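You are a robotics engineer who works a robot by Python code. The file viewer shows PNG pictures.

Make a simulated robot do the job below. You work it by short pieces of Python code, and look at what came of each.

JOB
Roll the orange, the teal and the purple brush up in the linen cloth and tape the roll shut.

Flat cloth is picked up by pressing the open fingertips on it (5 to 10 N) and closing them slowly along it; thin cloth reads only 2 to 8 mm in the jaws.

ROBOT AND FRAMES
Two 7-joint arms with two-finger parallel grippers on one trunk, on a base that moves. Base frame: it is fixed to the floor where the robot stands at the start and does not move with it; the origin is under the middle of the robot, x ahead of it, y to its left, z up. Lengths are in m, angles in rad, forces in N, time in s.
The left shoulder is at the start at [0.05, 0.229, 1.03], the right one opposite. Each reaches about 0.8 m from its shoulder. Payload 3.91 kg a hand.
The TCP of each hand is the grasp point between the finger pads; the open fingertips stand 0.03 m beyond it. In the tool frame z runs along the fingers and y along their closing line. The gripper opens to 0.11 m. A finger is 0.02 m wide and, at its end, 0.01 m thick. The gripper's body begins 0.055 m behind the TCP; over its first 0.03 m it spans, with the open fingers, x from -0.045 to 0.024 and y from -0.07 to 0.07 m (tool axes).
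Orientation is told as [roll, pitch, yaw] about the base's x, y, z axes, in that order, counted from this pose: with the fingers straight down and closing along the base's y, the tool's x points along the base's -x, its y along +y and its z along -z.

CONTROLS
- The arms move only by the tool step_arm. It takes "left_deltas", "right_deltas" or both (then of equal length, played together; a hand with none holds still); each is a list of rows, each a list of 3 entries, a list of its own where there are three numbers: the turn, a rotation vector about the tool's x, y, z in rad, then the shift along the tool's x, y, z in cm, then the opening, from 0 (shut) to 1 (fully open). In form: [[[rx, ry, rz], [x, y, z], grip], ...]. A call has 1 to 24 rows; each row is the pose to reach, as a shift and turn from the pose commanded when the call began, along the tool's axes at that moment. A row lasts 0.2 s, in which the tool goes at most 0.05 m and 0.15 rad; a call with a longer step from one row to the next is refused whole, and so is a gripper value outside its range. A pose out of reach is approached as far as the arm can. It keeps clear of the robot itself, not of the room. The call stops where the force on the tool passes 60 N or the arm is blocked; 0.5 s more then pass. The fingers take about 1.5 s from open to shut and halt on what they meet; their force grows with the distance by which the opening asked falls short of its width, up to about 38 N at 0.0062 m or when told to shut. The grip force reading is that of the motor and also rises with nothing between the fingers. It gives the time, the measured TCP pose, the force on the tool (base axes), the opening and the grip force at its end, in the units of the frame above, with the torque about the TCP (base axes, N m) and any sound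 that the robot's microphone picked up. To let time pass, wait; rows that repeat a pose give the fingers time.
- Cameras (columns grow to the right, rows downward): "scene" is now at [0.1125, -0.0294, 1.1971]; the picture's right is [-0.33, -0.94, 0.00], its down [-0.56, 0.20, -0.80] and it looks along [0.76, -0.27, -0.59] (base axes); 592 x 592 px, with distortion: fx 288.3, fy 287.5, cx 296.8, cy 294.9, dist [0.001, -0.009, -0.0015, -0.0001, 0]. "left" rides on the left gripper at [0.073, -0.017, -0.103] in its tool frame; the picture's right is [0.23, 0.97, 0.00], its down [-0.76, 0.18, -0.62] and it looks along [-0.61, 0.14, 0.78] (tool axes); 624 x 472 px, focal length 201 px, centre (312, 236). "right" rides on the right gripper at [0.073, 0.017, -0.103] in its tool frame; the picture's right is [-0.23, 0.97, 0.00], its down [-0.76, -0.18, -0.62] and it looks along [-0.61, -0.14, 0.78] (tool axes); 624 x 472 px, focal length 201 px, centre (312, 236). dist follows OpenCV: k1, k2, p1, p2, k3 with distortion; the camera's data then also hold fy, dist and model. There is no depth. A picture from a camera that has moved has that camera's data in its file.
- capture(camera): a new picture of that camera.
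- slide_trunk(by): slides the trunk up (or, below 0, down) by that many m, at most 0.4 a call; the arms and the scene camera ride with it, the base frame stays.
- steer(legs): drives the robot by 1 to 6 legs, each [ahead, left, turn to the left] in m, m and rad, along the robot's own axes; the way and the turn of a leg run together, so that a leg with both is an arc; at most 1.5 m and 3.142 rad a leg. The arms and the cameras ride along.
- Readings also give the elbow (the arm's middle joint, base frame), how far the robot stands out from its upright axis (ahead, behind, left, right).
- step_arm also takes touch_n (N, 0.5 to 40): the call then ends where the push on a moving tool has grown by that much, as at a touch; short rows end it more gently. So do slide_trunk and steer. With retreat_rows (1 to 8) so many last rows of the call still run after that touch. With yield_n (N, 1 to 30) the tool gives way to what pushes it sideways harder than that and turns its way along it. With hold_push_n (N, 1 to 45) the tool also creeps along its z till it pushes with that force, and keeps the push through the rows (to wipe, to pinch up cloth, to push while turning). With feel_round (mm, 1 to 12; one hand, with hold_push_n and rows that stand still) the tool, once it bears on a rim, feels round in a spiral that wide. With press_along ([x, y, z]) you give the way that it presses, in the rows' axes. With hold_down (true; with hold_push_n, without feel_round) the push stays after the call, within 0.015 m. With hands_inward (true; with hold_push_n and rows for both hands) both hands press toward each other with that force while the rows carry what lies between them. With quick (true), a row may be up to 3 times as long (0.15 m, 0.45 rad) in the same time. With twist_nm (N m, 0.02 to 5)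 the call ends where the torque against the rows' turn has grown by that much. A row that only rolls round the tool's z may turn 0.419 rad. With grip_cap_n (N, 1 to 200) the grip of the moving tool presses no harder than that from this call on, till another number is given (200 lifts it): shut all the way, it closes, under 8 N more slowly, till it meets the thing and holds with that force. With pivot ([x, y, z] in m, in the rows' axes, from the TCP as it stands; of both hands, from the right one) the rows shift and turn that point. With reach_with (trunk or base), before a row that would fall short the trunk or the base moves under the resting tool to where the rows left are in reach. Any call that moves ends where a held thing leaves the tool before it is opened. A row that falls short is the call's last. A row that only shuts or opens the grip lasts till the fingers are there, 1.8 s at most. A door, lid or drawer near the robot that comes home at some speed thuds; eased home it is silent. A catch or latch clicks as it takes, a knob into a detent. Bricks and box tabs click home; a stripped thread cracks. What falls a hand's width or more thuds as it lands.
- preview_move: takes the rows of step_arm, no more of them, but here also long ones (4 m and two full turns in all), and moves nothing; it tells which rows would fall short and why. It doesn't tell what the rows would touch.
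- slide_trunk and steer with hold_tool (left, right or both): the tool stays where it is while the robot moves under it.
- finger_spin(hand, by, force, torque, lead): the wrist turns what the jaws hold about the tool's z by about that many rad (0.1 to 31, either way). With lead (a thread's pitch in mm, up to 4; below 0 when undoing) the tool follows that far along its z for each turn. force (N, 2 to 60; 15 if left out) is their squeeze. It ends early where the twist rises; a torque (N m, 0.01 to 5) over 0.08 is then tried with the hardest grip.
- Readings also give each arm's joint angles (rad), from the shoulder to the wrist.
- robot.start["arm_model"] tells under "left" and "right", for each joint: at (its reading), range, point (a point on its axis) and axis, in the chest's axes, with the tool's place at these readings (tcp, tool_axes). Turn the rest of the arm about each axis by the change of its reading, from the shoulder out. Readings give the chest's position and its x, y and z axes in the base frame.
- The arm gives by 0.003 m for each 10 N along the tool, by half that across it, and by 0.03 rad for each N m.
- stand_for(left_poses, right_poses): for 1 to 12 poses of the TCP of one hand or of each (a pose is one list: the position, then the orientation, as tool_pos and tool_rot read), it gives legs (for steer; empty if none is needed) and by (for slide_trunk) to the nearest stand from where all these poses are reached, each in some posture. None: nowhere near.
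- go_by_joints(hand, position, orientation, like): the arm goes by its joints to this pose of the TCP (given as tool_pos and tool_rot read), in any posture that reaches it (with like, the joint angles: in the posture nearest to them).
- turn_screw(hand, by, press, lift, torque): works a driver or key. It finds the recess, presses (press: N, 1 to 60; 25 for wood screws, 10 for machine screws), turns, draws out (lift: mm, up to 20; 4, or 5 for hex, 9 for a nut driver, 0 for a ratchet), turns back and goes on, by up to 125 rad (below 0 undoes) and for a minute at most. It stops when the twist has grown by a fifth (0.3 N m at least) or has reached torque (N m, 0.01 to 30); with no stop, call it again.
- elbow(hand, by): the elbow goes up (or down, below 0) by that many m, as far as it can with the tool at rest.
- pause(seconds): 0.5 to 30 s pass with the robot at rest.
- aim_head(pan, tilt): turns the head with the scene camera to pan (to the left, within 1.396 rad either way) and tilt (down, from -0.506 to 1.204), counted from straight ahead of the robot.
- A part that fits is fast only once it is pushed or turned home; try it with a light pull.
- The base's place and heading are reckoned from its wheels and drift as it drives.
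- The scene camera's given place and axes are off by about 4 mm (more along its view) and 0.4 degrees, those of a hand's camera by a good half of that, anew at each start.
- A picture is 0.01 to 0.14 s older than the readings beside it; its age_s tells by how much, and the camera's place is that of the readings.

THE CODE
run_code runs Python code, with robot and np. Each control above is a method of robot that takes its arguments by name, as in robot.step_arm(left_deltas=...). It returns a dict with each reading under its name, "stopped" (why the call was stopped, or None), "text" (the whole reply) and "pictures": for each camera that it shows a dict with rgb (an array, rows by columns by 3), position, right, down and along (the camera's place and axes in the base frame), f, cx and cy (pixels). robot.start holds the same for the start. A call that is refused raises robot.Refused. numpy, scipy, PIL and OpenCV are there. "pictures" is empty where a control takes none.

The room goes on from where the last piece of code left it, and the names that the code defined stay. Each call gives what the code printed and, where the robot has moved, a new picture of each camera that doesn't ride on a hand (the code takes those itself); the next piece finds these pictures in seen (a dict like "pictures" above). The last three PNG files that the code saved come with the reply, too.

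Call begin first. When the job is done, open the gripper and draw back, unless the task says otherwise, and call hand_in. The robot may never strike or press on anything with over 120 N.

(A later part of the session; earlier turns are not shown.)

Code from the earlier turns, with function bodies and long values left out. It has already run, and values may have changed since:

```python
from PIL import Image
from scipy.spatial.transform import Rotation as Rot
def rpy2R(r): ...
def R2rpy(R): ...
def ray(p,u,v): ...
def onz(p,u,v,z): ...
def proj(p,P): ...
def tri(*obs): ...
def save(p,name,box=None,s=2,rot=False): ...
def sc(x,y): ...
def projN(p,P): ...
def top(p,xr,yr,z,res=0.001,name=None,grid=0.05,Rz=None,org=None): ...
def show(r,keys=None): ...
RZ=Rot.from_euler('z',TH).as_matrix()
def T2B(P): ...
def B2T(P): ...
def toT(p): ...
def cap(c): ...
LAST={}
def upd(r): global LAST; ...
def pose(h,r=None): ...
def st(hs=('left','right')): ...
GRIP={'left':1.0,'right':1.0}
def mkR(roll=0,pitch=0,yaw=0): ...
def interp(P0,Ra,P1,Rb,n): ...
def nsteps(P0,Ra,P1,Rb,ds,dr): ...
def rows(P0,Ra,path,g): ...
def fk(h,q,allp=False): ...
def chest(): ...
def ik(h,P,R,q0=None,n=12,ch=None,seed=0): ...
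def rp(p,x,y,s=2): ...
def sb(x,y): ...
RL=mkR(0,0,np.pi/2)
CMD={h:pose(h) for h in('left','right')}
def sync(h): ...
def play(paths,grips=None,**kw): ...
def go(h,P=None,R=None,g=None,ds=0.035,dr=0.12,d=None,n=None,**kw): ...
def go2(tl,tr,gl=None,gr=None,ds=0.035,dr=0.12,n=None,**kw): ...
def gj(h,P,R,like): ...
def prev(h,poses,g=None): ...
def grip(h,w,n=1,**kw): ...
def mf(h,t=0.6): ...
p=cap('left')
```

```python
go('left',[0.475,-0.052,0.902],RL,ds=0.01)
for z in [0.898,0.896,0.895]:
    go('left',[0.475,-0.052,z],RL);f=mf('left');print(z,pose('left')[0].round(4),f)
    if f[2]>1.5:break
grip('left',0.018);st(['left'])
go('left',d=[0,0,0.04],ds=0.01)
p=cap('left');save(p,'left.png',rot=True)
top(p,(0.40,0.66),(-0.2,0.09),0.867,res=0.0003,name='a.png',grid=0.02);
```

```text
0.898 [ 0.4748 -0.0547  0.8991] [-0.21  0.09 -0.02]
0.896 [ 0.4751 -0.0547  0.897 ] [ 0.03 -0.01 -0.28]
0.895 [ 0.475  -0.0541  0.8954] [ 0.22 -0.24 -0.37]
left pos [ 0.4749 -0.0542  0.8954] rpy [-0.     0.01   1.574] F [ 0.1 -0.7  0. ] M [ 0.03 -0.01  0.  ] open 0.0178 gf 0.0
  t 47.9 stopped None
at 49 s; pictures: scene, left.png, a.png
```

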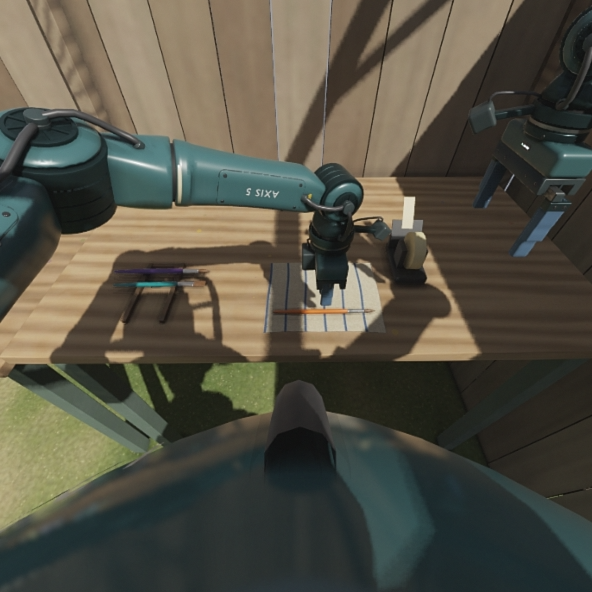

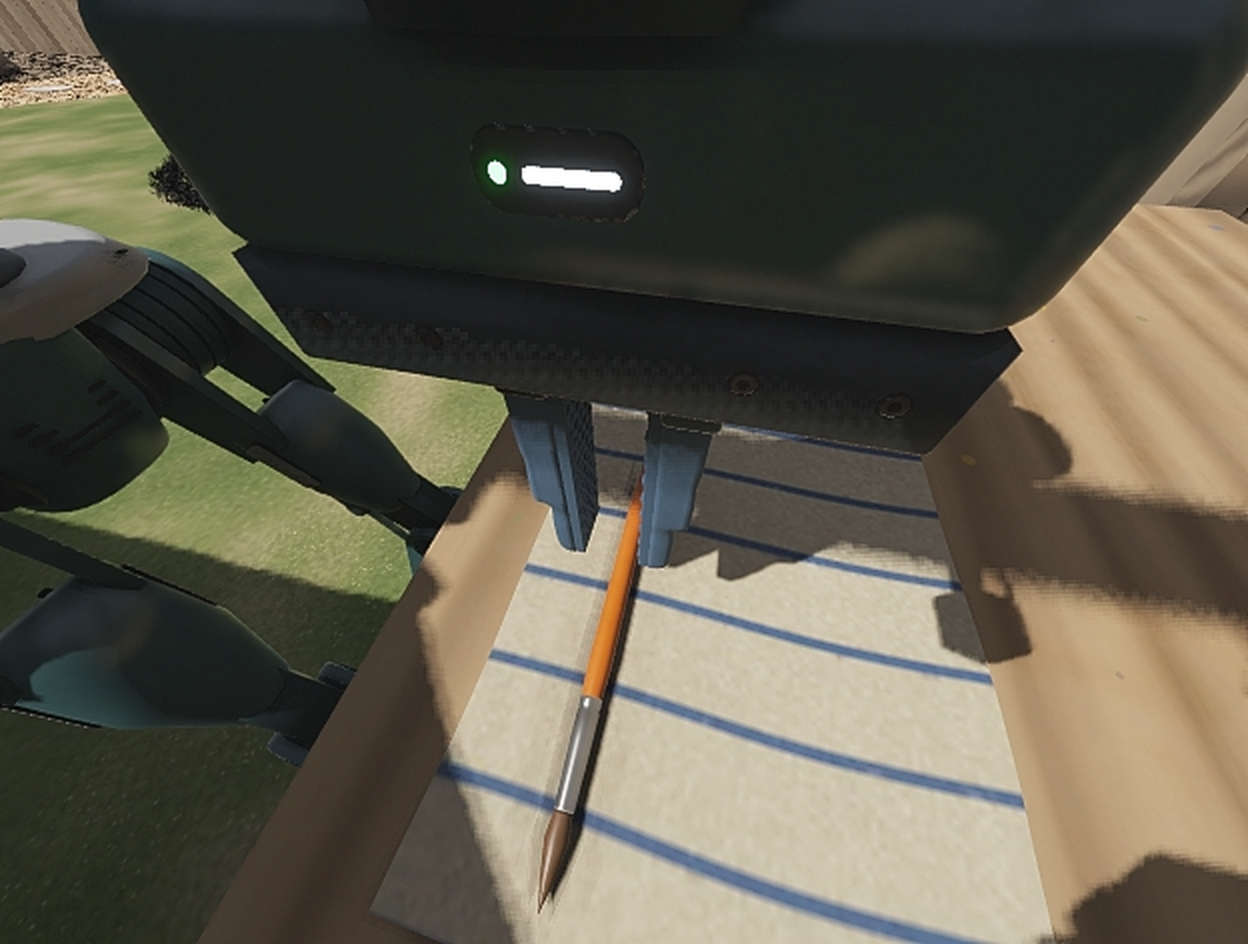

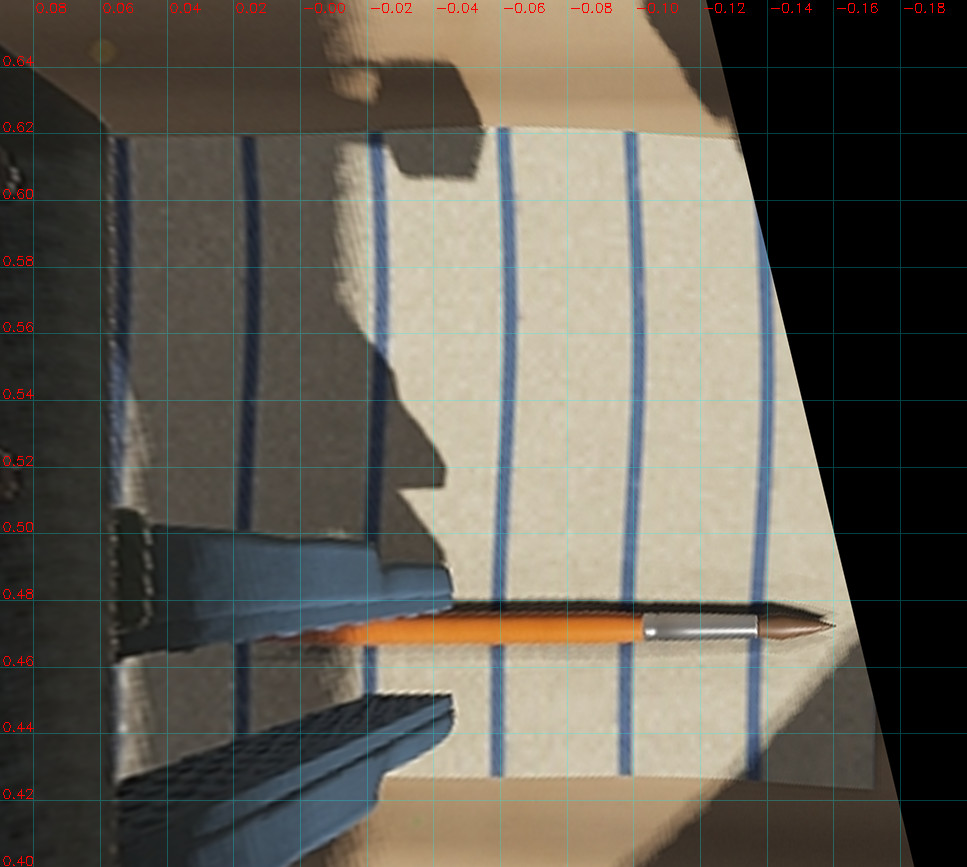

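```python
def fetch(x,y,w,zg):
    go('left',[CMD['left'][0][0],CMD['left'][0][1],0.945],RL,g=w/0.11)
    go('left',[x,y,0.945],RL)
    go('left',[x,y,0.915],RL,ds=0.015)
    go('left',[x,y,zg],RL,ds=0.008);st(['left'])
    grip('left',0,grip_cap_n=10);st(['left'])
    go('left',d=[0,0,0.045],ds=0.012);st(['left'])
def place(x,y,w):
    go('left',[x,y,0.94],RL)
    go('left',[x,y,0.902],RL,ds=0.01)
    for z in [0.897,0.895,0.894]:
        go('left',[x,y,z],RL);f=mf('left');print(z,pose('left')[0].round(4),f)
        if f[2]>1.5:break
    grip('left',w);st(['left'])
    go('left',d=[0,0,0.045],ds=0.01)
fetch(0.546,0.306,0.028,0.9)
assert 0.007<LAST['left_opening']<0.013
place(0.499,-0.05,0.017)
p=cap('left');save(p,'left.png',rot=True)
top(p,(0.40,0.66),(-0.2,0.09),0.867,res=0.0003,name='a.png',grid=0.02);
```

```text
left pos [0.5447 0.3035 0.8987] rpy [-1.000e-03  9.000e-03  1.576e+00] F [-0.5 -1.1  0. ] M [ 0.02  0.04 -0.01] open 0.0283 gf 0.0
  t 54.5 stopped None
left pos [0.5447 0.3033 0.8986] rpy [-1.000e-03  9.000e-03  1.576e+00] F [0.2 1.2 0.5] M [-0.03 -0.01  0.  ] open 0.0093 gf 10.3
  t 56.0 stopped None
left pos [0.5446 0.3054 0.9448] rpy [-1.000e-03  9.000e-03  1.576e+00] F [-0.7 -0.5  0.5] M [-0.04  0.02  0.  ] open 0.0092 gf 10.1
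  t 57.2 stopped None
0.897 [ 0.4993 -0.0519  0.8978] [-0.05  0.16 -0.39]
0.895 [ 0.5    -0.0524  0.8971] [ 0.45 -0.21  0.01]
0.894 [ 0.4996 -0.0517  0.8955] [ 0.19 -0.17  0.05]
left pos [ 0.4996 -0.0517  0.8956] rpy [-1.000e-03  9.000e-03  1.576e+00] F [ 0.3 -0.   0.3] M [ 0.05 -0.02 -0.03] open 0.0172 gf 0.1
  t 65.0 stopped None
at 66 s; pictures: scene, left.png, a.png
```

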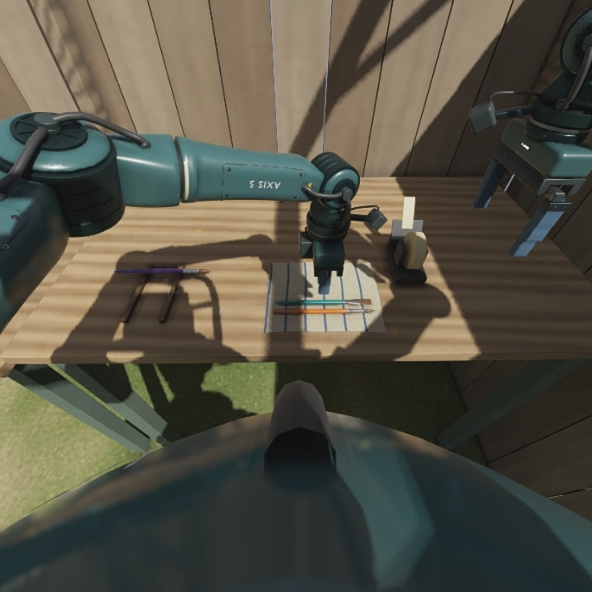

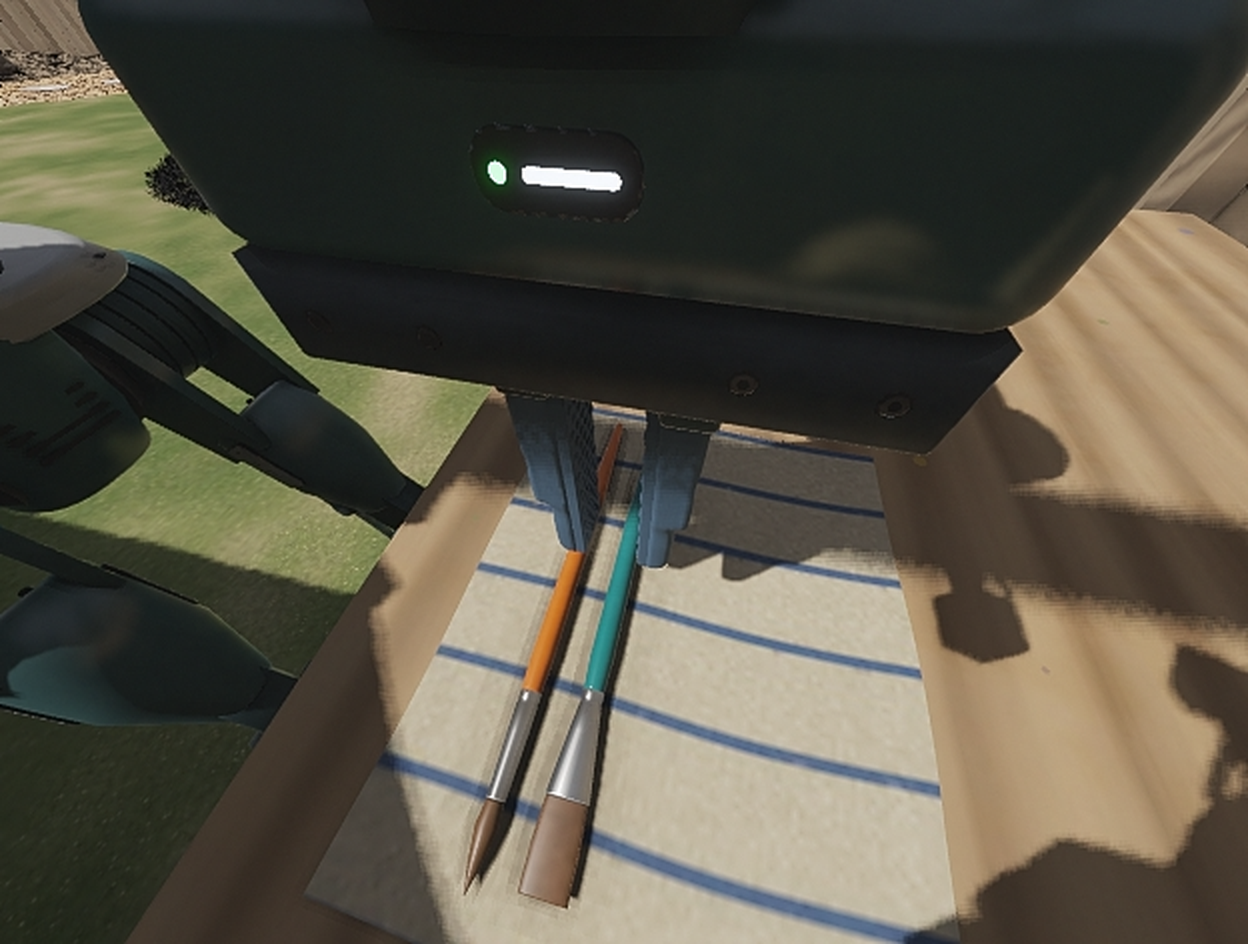

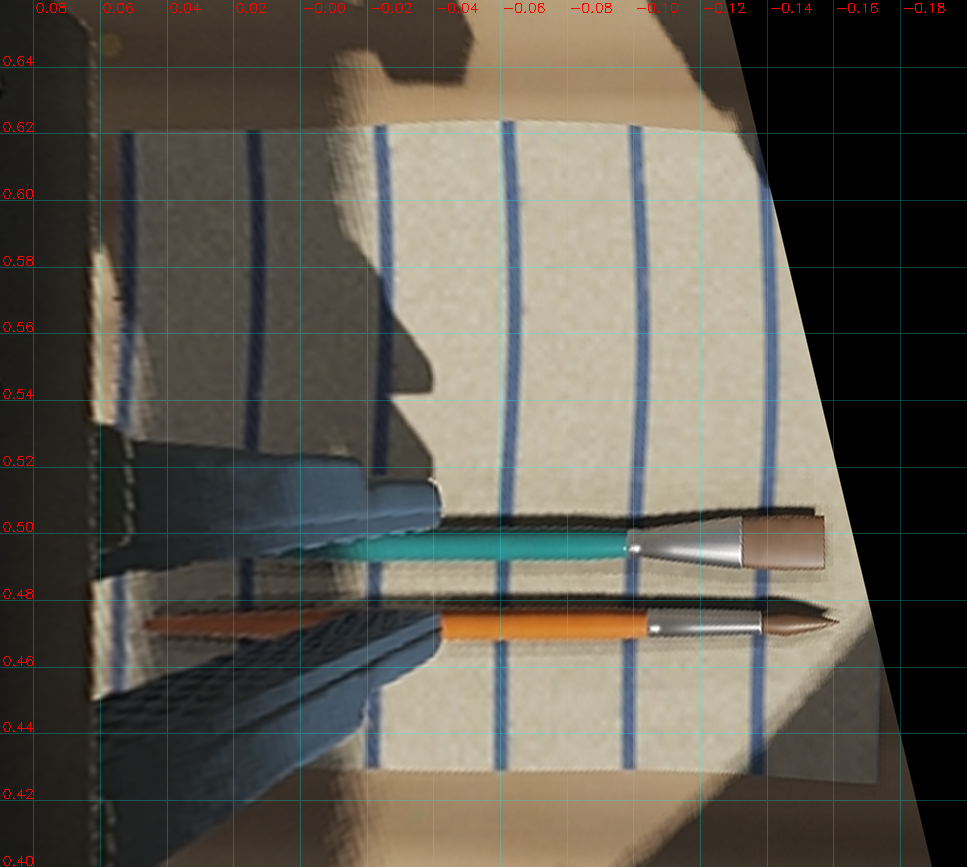

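```python
fetch(0.586,0.308,0.025,0.902)
assert 0.008<LAST['left_opening']<0.014
place(0.525,-0.051,0.019)
go('left',[0.5,-0.04,0.98],RL,g=0.8)
p=cap('left');save(p,'left.png',rot=True)
top(p,(0.40,0.66),(-0.2,0.09),0.867,res=0.0003,name='a.png',grid=0.02);
```

```text
left pos [0.5862 0.3064 0.9005] rpy [-1.000e-03  9.000e-03  1.576e+00] F [-0.4 -0.3  0.5] M [0.   0.03 0.02] open 0.0252 gf 0.0
  t 71.6 stopped None
left pos [0.5862 0.3064 0.9005] rpy [-1.000e-03  9.000e-03  1.576e+00] F [ 0.4 -0.5  0.4] M [0.01 0.   0.02] open 0.0106 gf 11.9
  t 72.9 stopped None
left pos [0.5841 0.3061 0.9485] rpy [-0.003  0.009  1.576] F [ 0.5  0.2 -0.1] M [ 0.   -0.01 -0.01] open 0.0106 gf 11.8
  t 74.1 stopped None
0.897 [ 0.5243 -0.0531  0.8978] [-0.18  0.04 -0.08]
0.895 [ 0.5242 -0.0529  0.898 ] [-0.21 -0.34 -0.1 ]
0.894 [ 0.524  -0.0526  0.8952] [ 0.4  -0.13 -0.11]
left pos [ 0.524  -0.0526  0.8952] rpy [1.000e-03 8.000e-03 1.574e+00] F [-0.1  0.4  0.5] M [0.02 0.   0.02] open 0.0198 gf 0.0
  t 81.7 stopped None
at 84 s; pictures: scene, left.png, a.png
```

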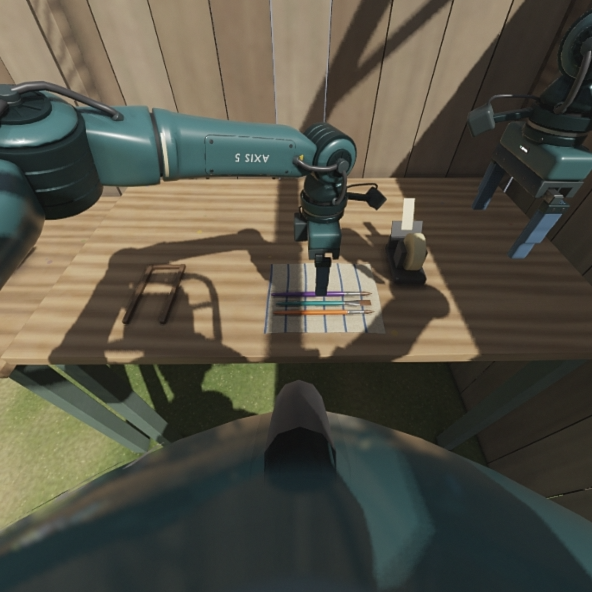

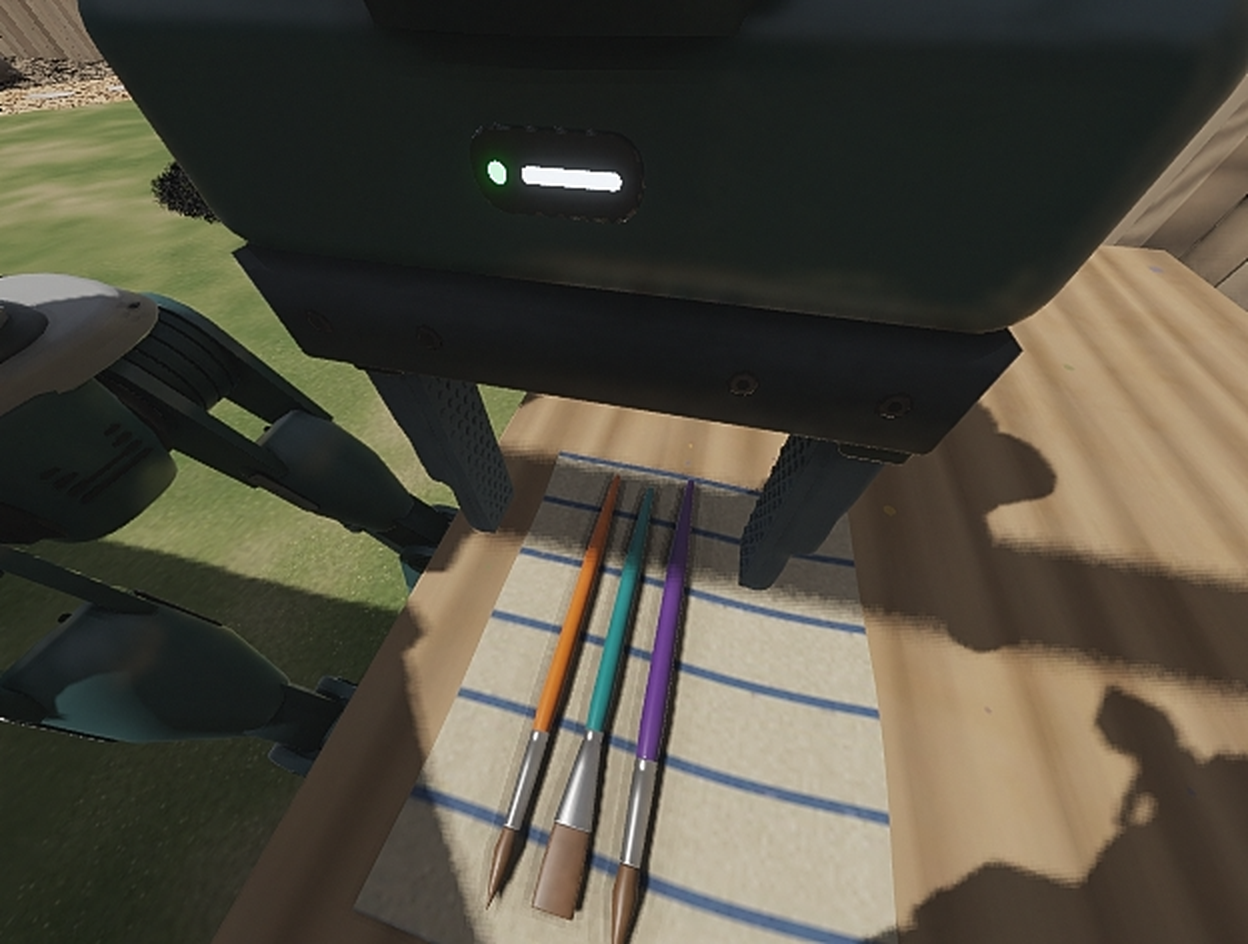

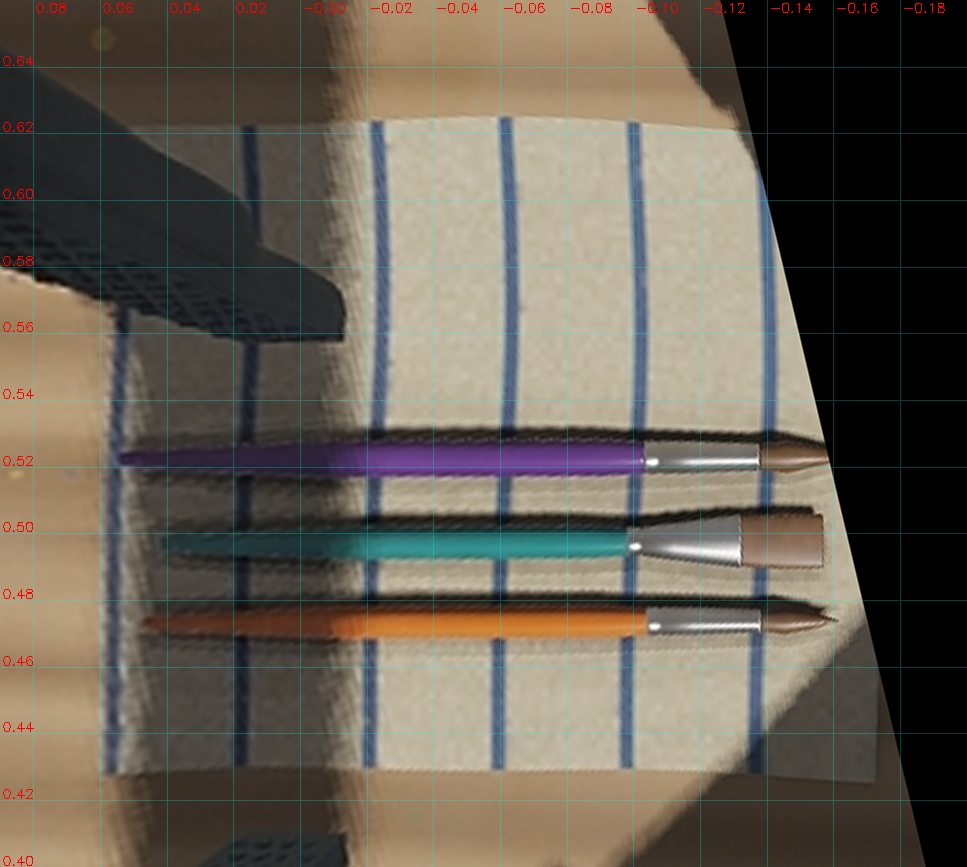

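```python
go('left',[0.5,-0.05,0.92],RL,g=0.074/0.11)
go('left',[0.5,-0.05,0.8945],RL,ds=0.008);st(['left'])
grip('left',0.034,n=22);st(['left'])
p=cap('left');save(p,'left.png',rot=True)
grip('left',0.045,n=3)
go('left',[0.5,-0.04,0.97],RL,ds=0.015)
p=cap('left')
top(p,(0.40,0.66),(-0.2,0.09),0.867,res=0.0003,name='a.png',grid=0.02);
```

```text
left pos [ 0.4999 -0.0516  0.8953] rpy [-0.003  0.006  1.575] F [-0.1  0.4  0.4] M [ 0.02 -0.01  0.01] open 0.0745 gf 0.0
  t 86.8 stopped None
left pos [ 0.4998 -0.0517  0.8954] rpy [-0.003  0.006  1.575] F [ 0.3 -0.4 -0.1] M [-0.01  0.02 -0.03] open 0.0356 gf 0.1
  t 91.6 stopped None
at 94 s; pictures: scene, left.png, a.png
```

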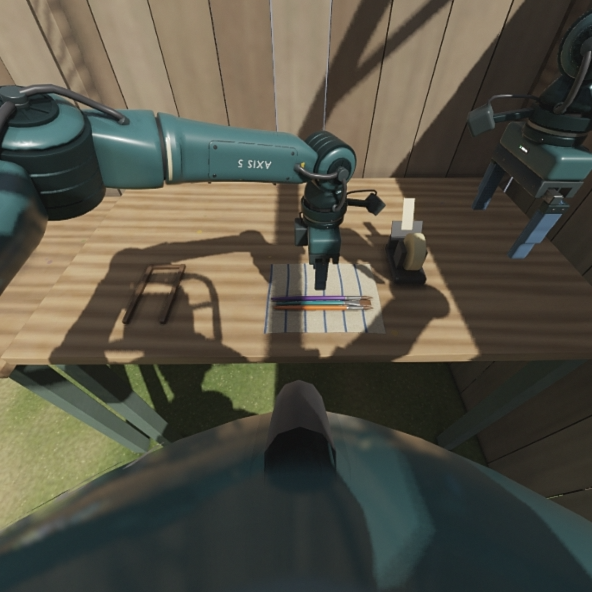

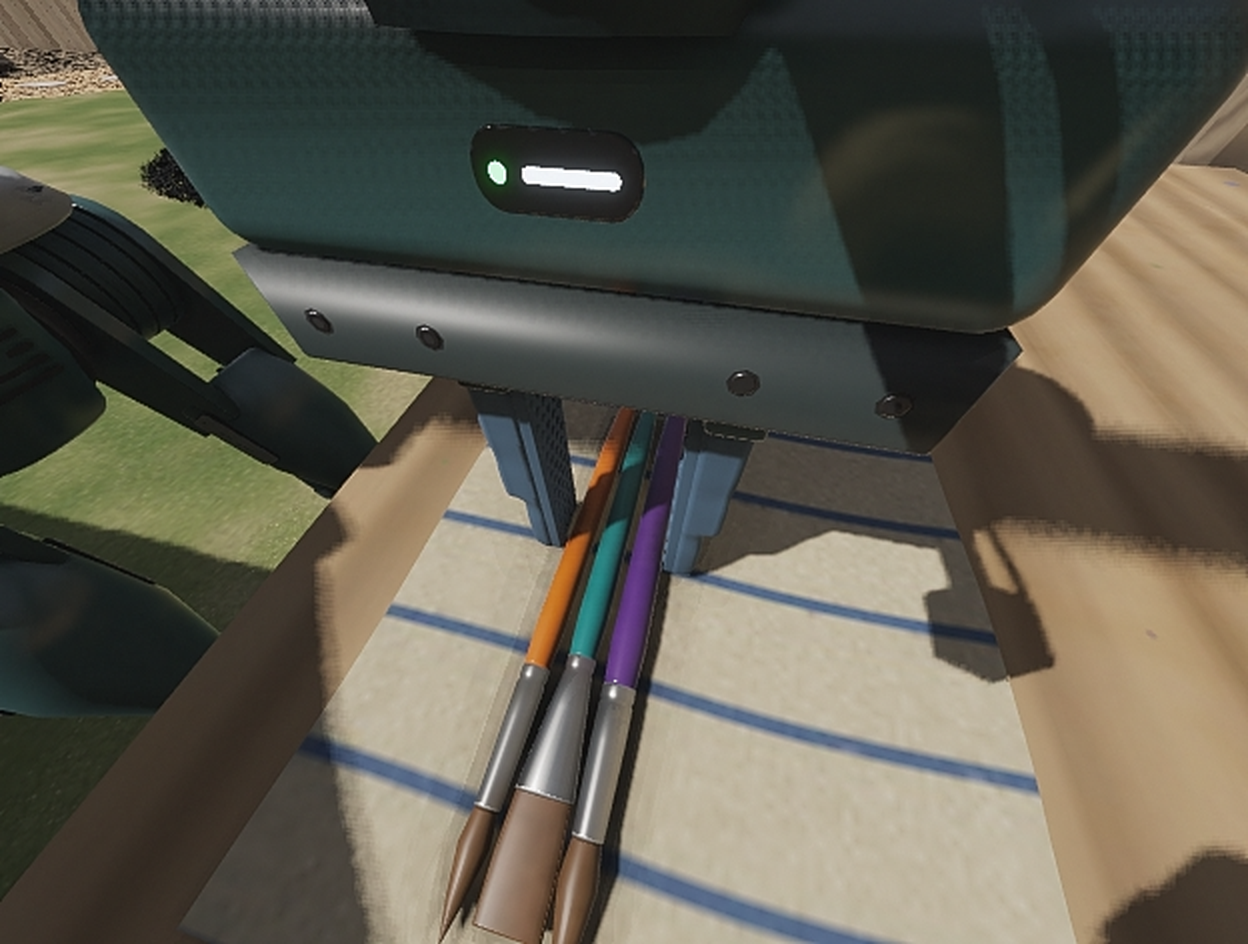

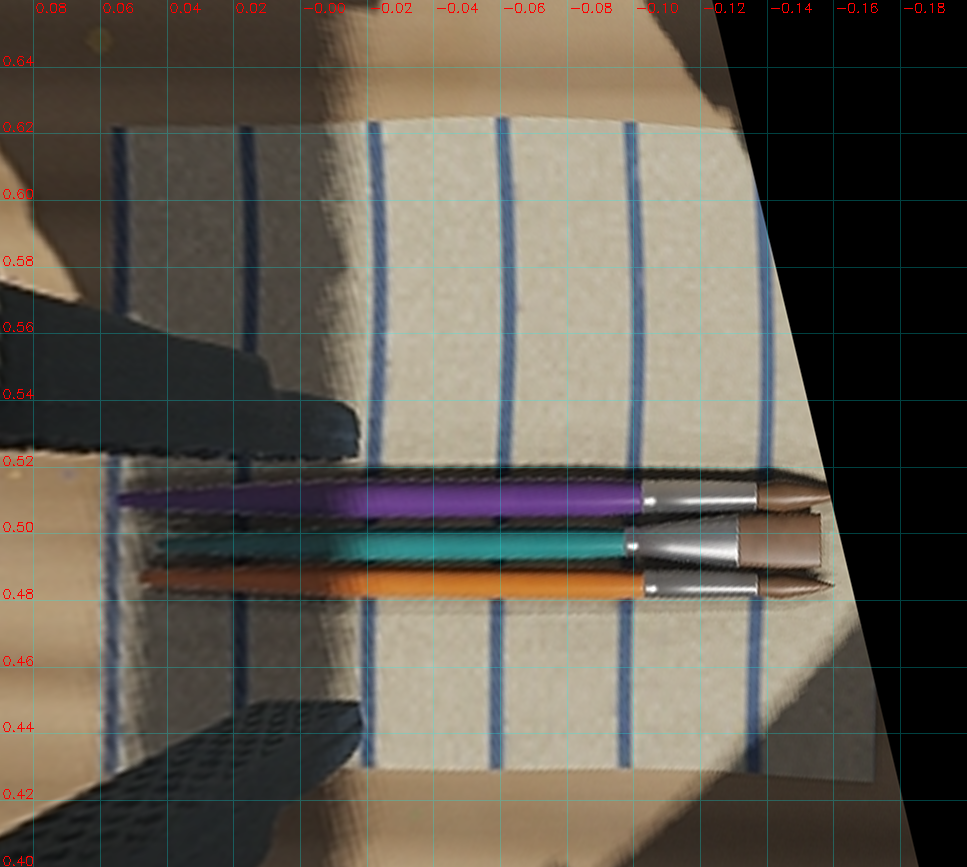

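```python
def RT(th,yaw): return Rot.from_euler('y',np.radians(th)).as_matrix()@mkR(0,0,np.radians(yaw))
c,C=chest();print(c,LAST['trunk travel left (down, up)'])
for dz in [0,0.08]:
  for h,y,yaw,q0s in [('left',0.02,-90,[[1.49,0.16,-1.74,1.29,-1.6,1.37,2.71],[1.44,0.17,-1.67,1.29,1.48,-1.42,-0.43]]),('right',-0.13,90,[[1.48,0.45,-1.73,1.49,-1.64,1.37,2.63],[1.44,0.46,-1.67,1.5,1.47,-1.41,-0.52]])]:
    for q0 in q0s:
        print(dz,h)
        for th in [-50,-25,0,25,45,60]:
            R=RT(th,yaw);P=np.array([0.49,y,0.875])-0.02*R[:,2]
            o=ik(h,P,R,q0=q0,ch=(c+[0,0,dz],C));print('   ',th,o)
```

```text
[ 1.74546885e-03 -5.77798197e-05  1.18620000e+00] [-0.407, 0.096]
0 left
    -50 []
    -25 [(array([ 1.06,  0.32, -1.36,  1.74, -2.47,  1.57,  2.89]), 0.12, array([0.32, 0.31, 1.04]))]
    0 [(array([ 1.45,  0.23, -1.72,  1.38, -1.66,  1.37,  2.73]), 0.27, array([0.36, 0.28, 1.15]))]
    25 [(array([ 1.44, -0.  , -1.82,  0.78, -1.18,  1.62,  2.32]), 0.38, array([0.36, 0.21, 1.14]))]
    45 []
    60 []
0 left
    -50 [(array([ 0.71,  0.31, -1.25,  1.89, -0.06, -1.54, -0.3 ]), 0.46, array([0.25, 0.31, 0.96]))]
    -25 [(array([ 1.33,  0.33, -1.68,  1.74,  0.88, -1.38, -0.06]), 0.63, array([0.34, 0.31, 1.11]))]
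    0 [(array([ 1.41,  0.24, -1.67,  1.38,  1.45, -1.41, -0.41]), 0.6, array([0.35, 0.28, 1.14]))]
    25 [(array([ 1.38,  0.01, -1.66,  0.78,  1.81, -1.69, -0.8 ]), 0.32, array([0.36, 0.21, 1.13]))]
    45 []
    60 []
0 right
    -50 []
    -25 [(array([ 0.96,  0.64, -1.23,  1.92, -2.44,  1.5 ,  2.73]), 0.27, array([ 0.27, -0.4 ,  1.04]))]
    0 [(array([ 1.43,  0.55, -1.69,  1.57, -1.69,  1.38,  2.61]), 0.39, array([ 0.32, -0.37,  1.15]))]
    25 [(array([ 1.5 ,  0.31, -1.88,  1.04, -1.17,  1.58,  2.25]), 0.42, array([ 0.35, -0.3 ,  1.16]))]
    45 []
    60 []
0 right
    -50 [(array([ 0.54,  0.62, -1.04,  2.08, -0.  , -1.39, -0.42]), 0.43, array([ 0.2 , -0.4 ,  0.97]))]
    -25 [(array([ 1.23,  0.68, -1.57,  1.92,  0.83, -1.35, -0.24]), 0.59, array([ 0.29, -0.41,  1.1 ]))]
    0 [(array([ 1.41,  0.55, -1.66,  1.57,  1.43, -1.4 , -0.53]), 0.61, array([ 0.32, -0.37,  1.14]))]
    25 [(array([ 1.43,  0.32, -1.73,  1.04,  1.84, -1.65, -0.87]), 0.35, array([ 0.35, -0.31,  1.14]))]
    45 []
    60 []
0.08 left
    -50 []
    -25 [(array([ 0.88,  0.29, -1.36,  1.6 , -2.64,  1.43,  2.84]), 0.17, array([0.29, 0.3 , 1.08]))]
    0 [(array([ 1.21,  0.2 , -1.62,  1.25, -1.88,  1.35,  2.66]), 0.34, array([0.34, 0.27, 1.16]))]
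    25 [(array([ 1.24, -0.12, -1.69,  0.49, -1.41,  1.6 ,  2.17]), 0.29, array([0.34, 0.17, 1.16]))]
    45 []
    60 []
0.08 left
    -50 [(array([ 0.54,  0.28, -1.23,  1.7 , -0.23, -1.34, -0.28]), 0.67, array([0.21, 0.3 , 1.01]))]
    -25 [(array([ 1.04,  0.3 , -1.55,  1.6 ,  0.62, -1.35, -0.17]), 0.65, array([0.31, 0.3 , 1.11]))]
    0 [(array([ 1.2 ,  0.2 , -1.6 ,  1.25,  1.25, -1.36, -0.48]), 0.6, array([0.34, 0.27, 1.15]))]
    25 [(array([ 1.2 , -0.11, -1.54,  0.49,  1.58, -1.64, -0.96]), 0.29, array([0.34, 0.17, 1.16]))]
    45 []
    60 []
0.08 right
    -50 []
    -25 [(array([ 0.75,  0.58, -1.19,  1.78, -2.63,  1.37,  2.67]), 0.23, array([ 0.24, -0.38,  1.07]))]
    0 [(array([ 1.19,  0.5 , -1.59,  1.44, -1.88,  1.33,  2.55]), 0.45, array([ 0.31, -0.36,  1.16]))]
    25 [(array([ 1.29,  0.23, -1.79,  0.85, -1.34,  1.54,  2.17]), 0.46, array([ 0.35, -0.28,  1.18]))]
    45 []
    60 []
0.08 right
    -50 [(array([ 0.37,  0.56, -1.01,  1.89, -0.18, -1.18, -0.41]), 0.63, array([ 0.16, -0.38,  1.02]))]
    -25 [(array([ 0.93,  0.62, -1.42,  1.78,  0.61, -1.29, -0.33]), 0.72, array([ 0.27, -0.39,  1.11]))]
    0 [(array([ 1.18,  0.5 , -1.58,  1.44,  1.25, -1.34, -0.59]), 0.67, array([ 0.31, -0.36,  1.16]))]
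    25 [(array([ 1.24,  0.24, -1.65,  0.85,  1.68, -1.6 , -0.97]), 0.41, array([ 0.34, -0.28,  1.16]))]
    45 []
    60 []
at 94 s; pictures: none, as the robot has not moved
```

```python
for dx,dz in [(0.08,0),(0.11,0),(0.11,0.06)]:
  for h,y,yaw,q0 in [('left',0.02,-90,[1.44,0.17,-1.67,1.29,1.48,-1.42,-0.43]),('right',-0.13,90,[1.44,0.46,-1.67,1.5,1.47,-1.41,-0.52])]:
        print(dx,dz,h)
        for th in [-50,-30,0,30,45,60]:
            R=RT(th,yaw);P=np.array([0.49,y,0.875])-0.02*R[:,2]
            o=ik(h,P,R,q0=q0,ch=(c+[dx,-0.04,dz],C));print('   ',th,o)
go('left',[0.40,0.2,1.08],mkR(0,0,np.pi/2),g=0.5)
p=cap('left');save(p,'left.png',rot=True)
p=cap('right');save(p,'right.png',rot=True);print(LAST['stands out'])
```

```text
0.08 0 left
    -50 [(array([ 0.76,  0.5 , -1.49,  2.19, -0.08, -1.69, -0.08]), 0.32, array([0.33, 0.32, 0.98]))]
    -30 [(array([ 1.33,  0.48, -1.8 ,  2.13,  0.68, -1.49,  0.2 ]), 0.38, array([0.41, 0.31, 1.11]))]
    0 [(array([ 1.43,  0.45, -1.73,  1.81,  1.39, -1.39, -0.19]), 0.62, array([0.42, 0.31, 1.14]))]
    30 [(array([ 1.4 ,  0.29, -1.74,  1.3 ,  1.92, -1.61, -0.59]), 0.4, array([0.43, 0.26, 1.13]))]
    45 [(array([ 1.35,  0.16, -1.76,  0.97,  2.09, -1.81, -0.75]), 0.2, array([0.43, 0.22, 1.12]))]
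    60 [(array([ 1.37, -0.1 , -2.25,  0.5 ,  2.59, -2.01, -1.05]), 0.0, array([0.43, 0.14, 1.11]))]
0.08 0 right
    -50 [(array([ 0.75,  0.61, -1.48,  2.25, -0.07, -1.64, -0.08]), 0.26, array([ 0.31, -0.43,  0.99]))]
    -30 [(array([ 1.27,  0.6 , -1.74,  2.18,  0.64, -1.49,  0.12]), 0.33, array([ 0.39, -0.43,  1.1 ]))]
    0 [(array([ 1.42,  0.54, -1.72,  1.86,  1.38, -1.39, -0.23]), 0.62, array([ 0.4 , -0.41,  1.14]))]
    30 [(array([ 1.41,  0.37, -1.75,  1.35,  1.91, -1.6 , -0.62]), 0.4, array([ 0.42, -0.36,  1.14]))]
    45 [(array([ 1.37,  0.24, -1.79,  1.04,  2.09, -1.8 , -0.78]), 0.21, array([ 0.43, -0.32,  1.12]))]
    60 [(array([ 1.36,  0.02, -2.1 ,  0.61,  2.43, -2.01, -1.02]), 0.0, array([ 0.43, -0.26,  1.11]))]
0.11 0 left
    -50 [(array([ 0.56,  0.48, -1.39,  2.26, -0.23, -1.74, -0.2 ]), 0.25, array([0.32, 0.31, 0.95]))]
    -30 [(array([ 1.36,  0.46, -1.87,  2.21,  0.67, -1.53,  0.31]), 0.3, array([0.44, 0.31, 1.12]))]
    0 [(array([ 1.44,  0.47, -1.75,  1.92,  1.37, -1.39, -0.09]), 0.59, array([0.44, 0.31, 1.14]))]
    30 [(array([ 1.4 ,  0.34, -1.74,  1.45,  1.9 , -1.57, -0.49]), 0.44, array([0.46, 0.28, 1.13]))]
    45 [(array([ 1.35,  0.24, -1.76,  1.17,  2.09, -1.74, -0.65]), 0.26, array([0.46, 0.24, 1.12]))]
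    60 [(array([ 1.27,  0.09, -1.79,  0.82,  2.23, -1.98, -0.79]), 0.03, array([0.46, 0.2 , 1.09]))]
0.11 0 right
    -50 [(array([ 0.61,  0.6 , -1.43,  2.32, -0.18, -1.69, -0.14]), 0.19, array([ 0.32, -0.43,  0.97]))]
    -30 [(array([ 1.29,  0.59, -1.81,  2.27,  0.62, -1.54,  0.22]), 0.24, array([ 0.42, -0.42,  1.11]))]
    0 [(array([ 1.42,  0.57, -1.74,  1.97,  1.36, -1.39, -0.14]), 0.54, array([ 0.43, -0.42,  1.14]))]
    30 [(array([ 1.41,  0.43, -1.75,  1.5 ,  1.9 , -1.57, -0.53]), 0.44, array([ 0.45, -0.38,  1.14]))]
    45 [(array([ 1.37,  0.32, -1.79,  1.22,  2.1 , -1.74, -0.68]), 0.27, array([ 0.46, -0.35,  1.12]))]
    60 [(array([ 1.3 ,  0.18, -1.82,  0.9 ,  2.24, -1.97, -0.82]), 0.04, array([ 0.46, -0.31,  1.1 ]))]
0.11 0.06 left
    -50 [(array([ 0.06,  0.35, -1.01,  2.11, -0.52, -1.4 , -0.52]), 0.4, array([0.19, 0.28, 0.95]))]
    -30 [(array([ 0.99,  0.49, -1.69,  2.1 ,  0.4 , -1.56,  0.11]), 0.41, array([0.4 , 0.32, 1.09]))]
    0 [(array([ 1.24,  0.46, -1.72,  1.83,  1.2 , -1.37, -0.13]), 0.63, array([0.43, 0.31, 1.15]))]
    30 [(array([ 1.26,  0.31, -1.72,  1.34,  1.78, -1.53, -0.56]), 0.47, array([0.45, 0.26, 1.15]))]
    45 [(array([ 1.22,  0.18, -1.74,  1.01,  1.98, -1.72, -0.74]), 0.28, array([0.45, 0.23, 1.14]))]
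    60 [(array([ 1.13, -0.03, -1.73,  0.52,  2.04, -2.01, -0.96]), 0.0, array([0.44, 0.16, 1.11]))]
0.11 0.06 right
    -50 [(array([ 0.22,  0.54, -1.16,  2.17, -0.41, -1.44, -0.33]), 0.35, array([ 0.23, -0.41,  0.98]))]
    -30 [(array([ 0.9 ,  0.61, -1.61,  2.16,  0.36, -1.54,  0.02]), 0.36, array([ 0.37, -0.43,  1.08]))]
    0 [(array([ 1.23,  0.55, -1.7 ,  1.88,  1.19, -1.37, -0.18]), 0.63, array([ 0.42, -0.41,  1.15]))]
    30 [(array([ 1.26,  0.39, -1.73,  1.4 ,  1.78, -1.53, -0.58]), 0.48, array([ 0.44, -0.37,  1.15]))]
    45 [(array([ 1.23,  0.26, -1.76,  1.08,  1.98, -1.72, -0.77]), 0.29, array([ 0.45, -0.33,  1.14]))]
    60 [(array([ 1.15,  0.07, -1.78,  0.64,  2.08, -1.98, -0.96]), 0.03, array([ 0.44, -0.27,  1.12]))]
[0.539, 0.295, 0.523, 0.541]
at 96 s; pictures: scene, left.png, right.png
```

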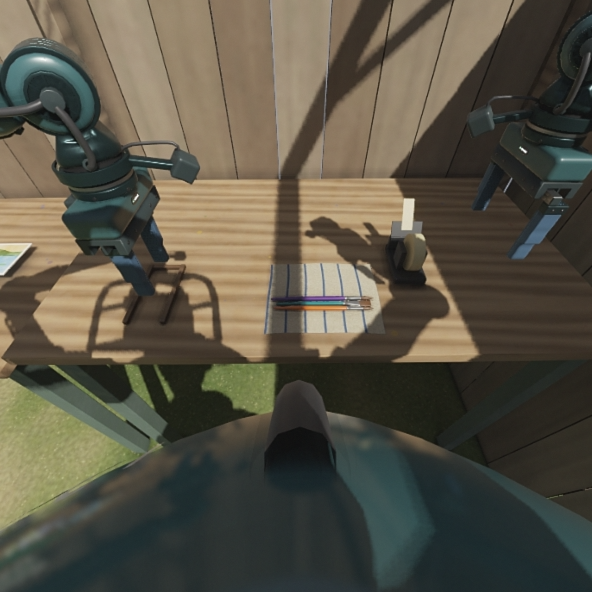

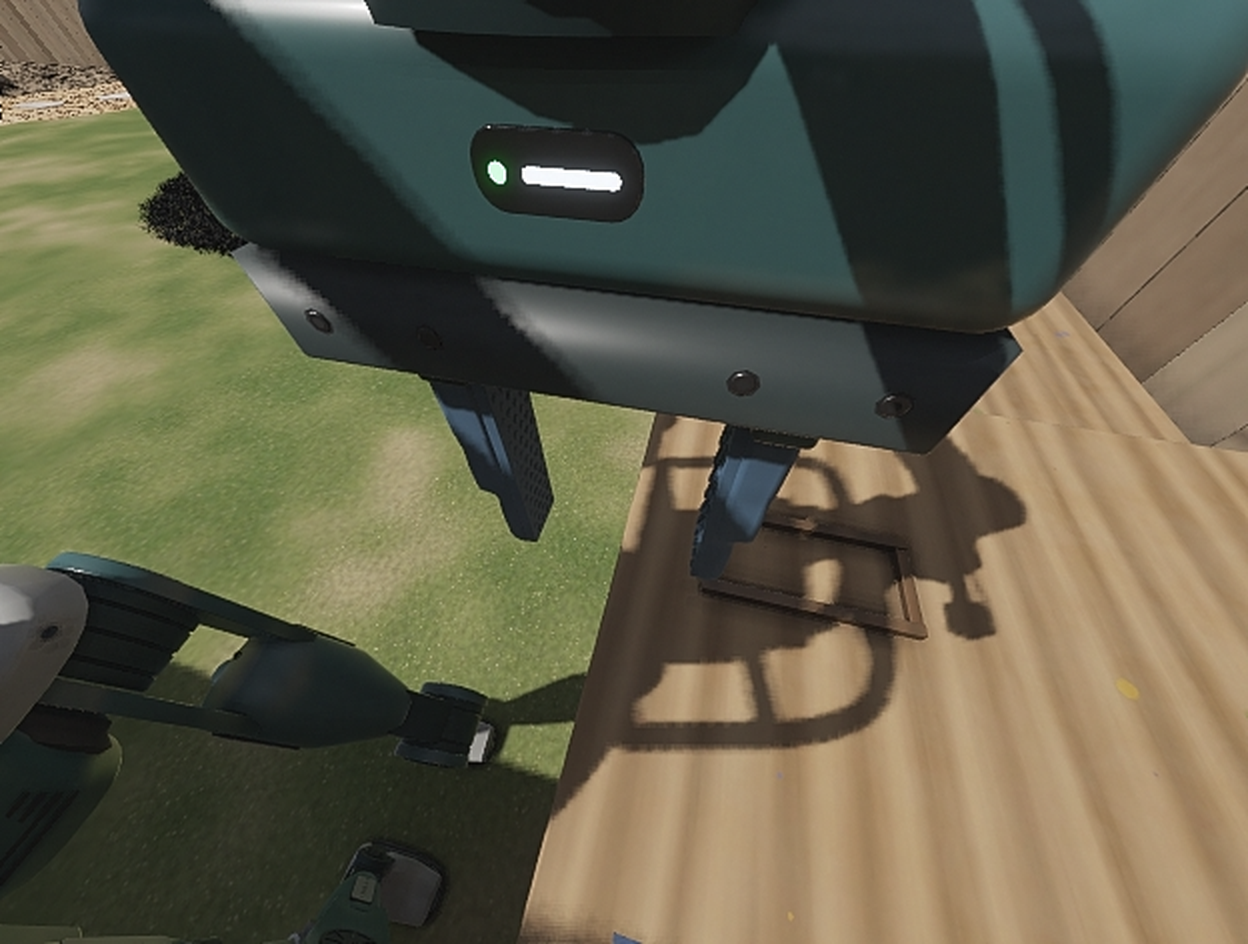

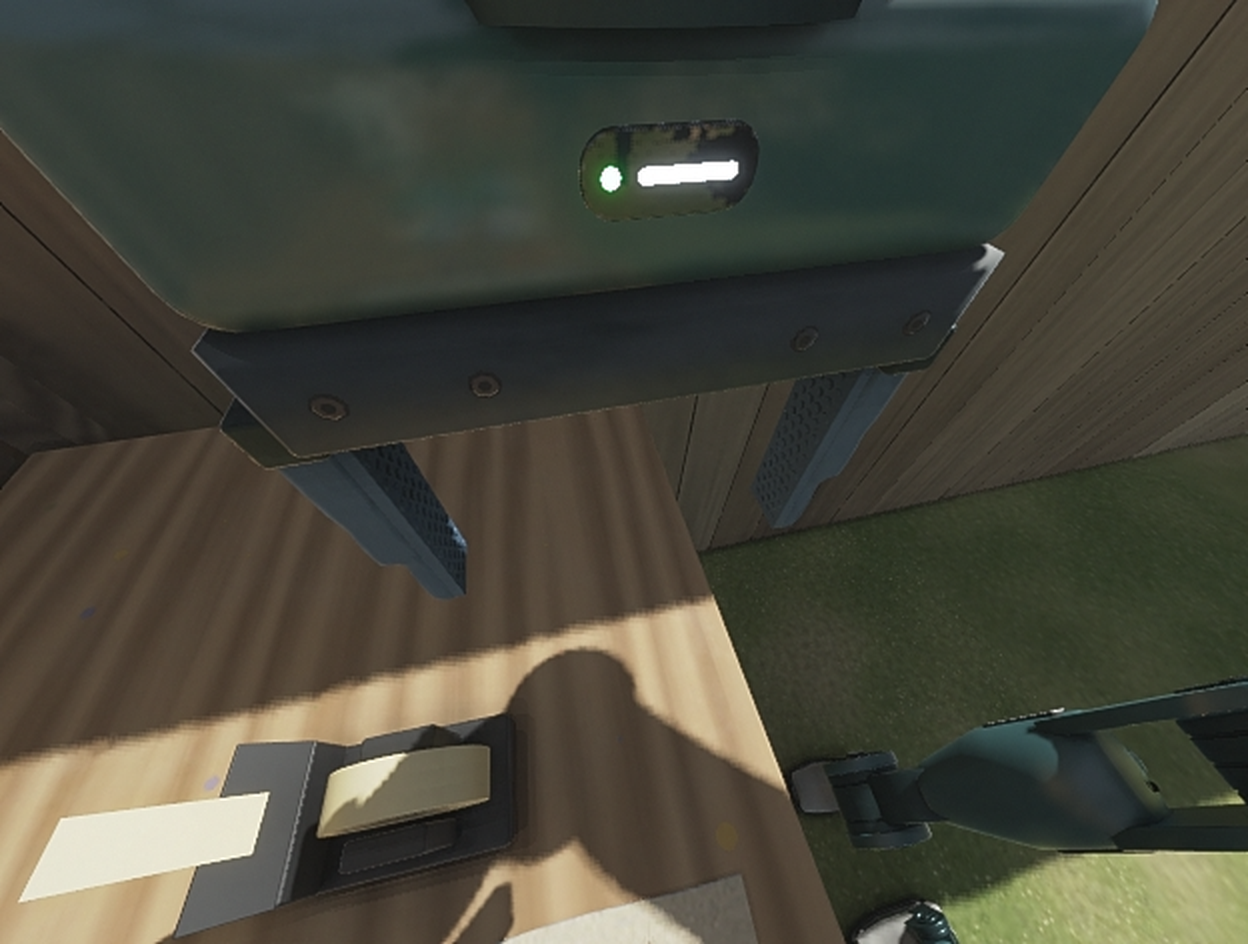

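```python
go('right',[0.42,-0.25,1.10],mkR(0,0,0),g=0.3)
r=upd(robot.steer(legs=[[0.10,-0.04,0]]));print(r['stopped'],r['robot x, y, heading'],B2T(r['robot x, y, heading'][:2]+[0]))
sync('left');sync('right');st()
gj('left',[0.48,0.16,1.08],RT(0,-90),ik('left',[0.48,0.16,1.08],RT(0,-90),q0=[1.44,0.47,-1.75,1.92,1.37,-1.39,-0.09])[0][0])
gj('right',[0.48,-0.22,1.12],RT(0,90),ik('right',[0.48,-0.22,1.12],RT(0,90),q0=[1.44,0.47,-1.75,1.92,1.37,-1.39,-0.09])[0][0])
r=upd(robot.aim_head(pan=0,tilt=0.9));st()
```

```text
None [0.2642, -0.1853, -0.201] [ 0.09727729 -0.03851725  0.        ]
left pos [0.495  0.1598 1.0807] rpy [-1.000e-03  8.000e-03  1.574e+00] F [-1.  -0.1  0. ] M [ 0.01  0.04 -0.01] open 0.0548 gf 0.0
right pos [ 0.5185 -0.2894  1.1001] rpy [0.001 0.    0.001] F [-0.3 -0.6  0.3] M [0.03 0.03 0.  ] open 0.0332 gf 0.1
  t 101.0 stopped None
left joints [1.892, 0.93, -1.665, 2.084, 1.824, -1.618, -0.424] None [ 0.0005 -0.0001 -0.0006]
right joints [2.016, 0.85, -1.677, 2.03, 1.932, -1.649, -0.391] None [-0.0002  0.0004  0.0013]
left pos [0.4808 0.1598 1.0792] rpy [-0.002 -0.005 -1.573] F [ 1.   0.3 -0.5] M [0.05 0.   0.01] open 0.0548 gf 0.0
right pos [ 0.4802 -0.2195  1.1212] rpy [-2.000e-03  1.000e-03  1.571e+00] F [ 0.6 -0.8 -0.7] M [0.   0.04 0.  ] open 0.0332 gf 0.0
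  t 111.5 stopped None
at 111 s; pictures: scene
```

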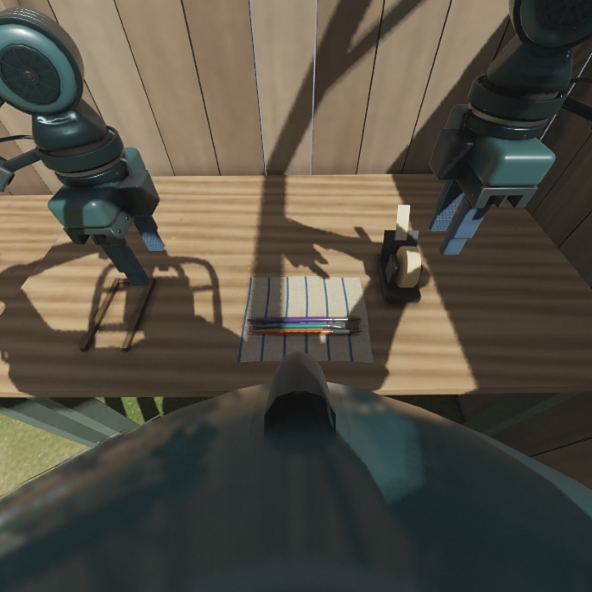

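```python
YL,YR=0.018,-0.128
print(prev('left',[([0.45,YL,0.93],RT(0,-90))]))
go2(([0.45,YL+0.02,0.99],RT(0,-90)),([0.45,YR-0.01,0.99],RT(0,90)),gl=0.3,gr=0.3)
go2(([0.45,YL,0.925],RT(0,-90)),([0.45,YR,0.925],RT(0,90)),ds=0.02);st()
def both(z=0.863,xr=(0.38,0.64)):
    global pl,pr
    pl=cap('left');pr=cap('right')
    a=top(pl,xr,(-0.06,0.12),z,res=0.0003,grid=0.02);b=top(pr,xr,(-0.22,-0.04),z,res=0.0003,grid=0.02)
    Image.fromarray(np.hstack([a,b])).save('a.png')
    save(pl,'left.png',(120,0,500,300),3,True);save(pr,'right.png',(120,0,500,300),3,True)
both()
```

```text
every row is in reach
left pos [0.4513 0.0172 0.9249] rpy [ 0.004  0.    -1.57 ] F [-0.1 -0.  -0.6] M [-0.04 -0.02 -0.01] open 0.0337 gf 0.1
right pos [ 0.4509 -0.1287  0.9252] rpy [-2.000e-03  1.000e-03  1.571e+00] F [ 0.4  0.2 -0.7] M [-0.01  0.01 -0.01] open 0.0332 gf 0.0
  t 114.6 stopped None
at 115 s; pictures: scene, a.png, left.png, right.png
```

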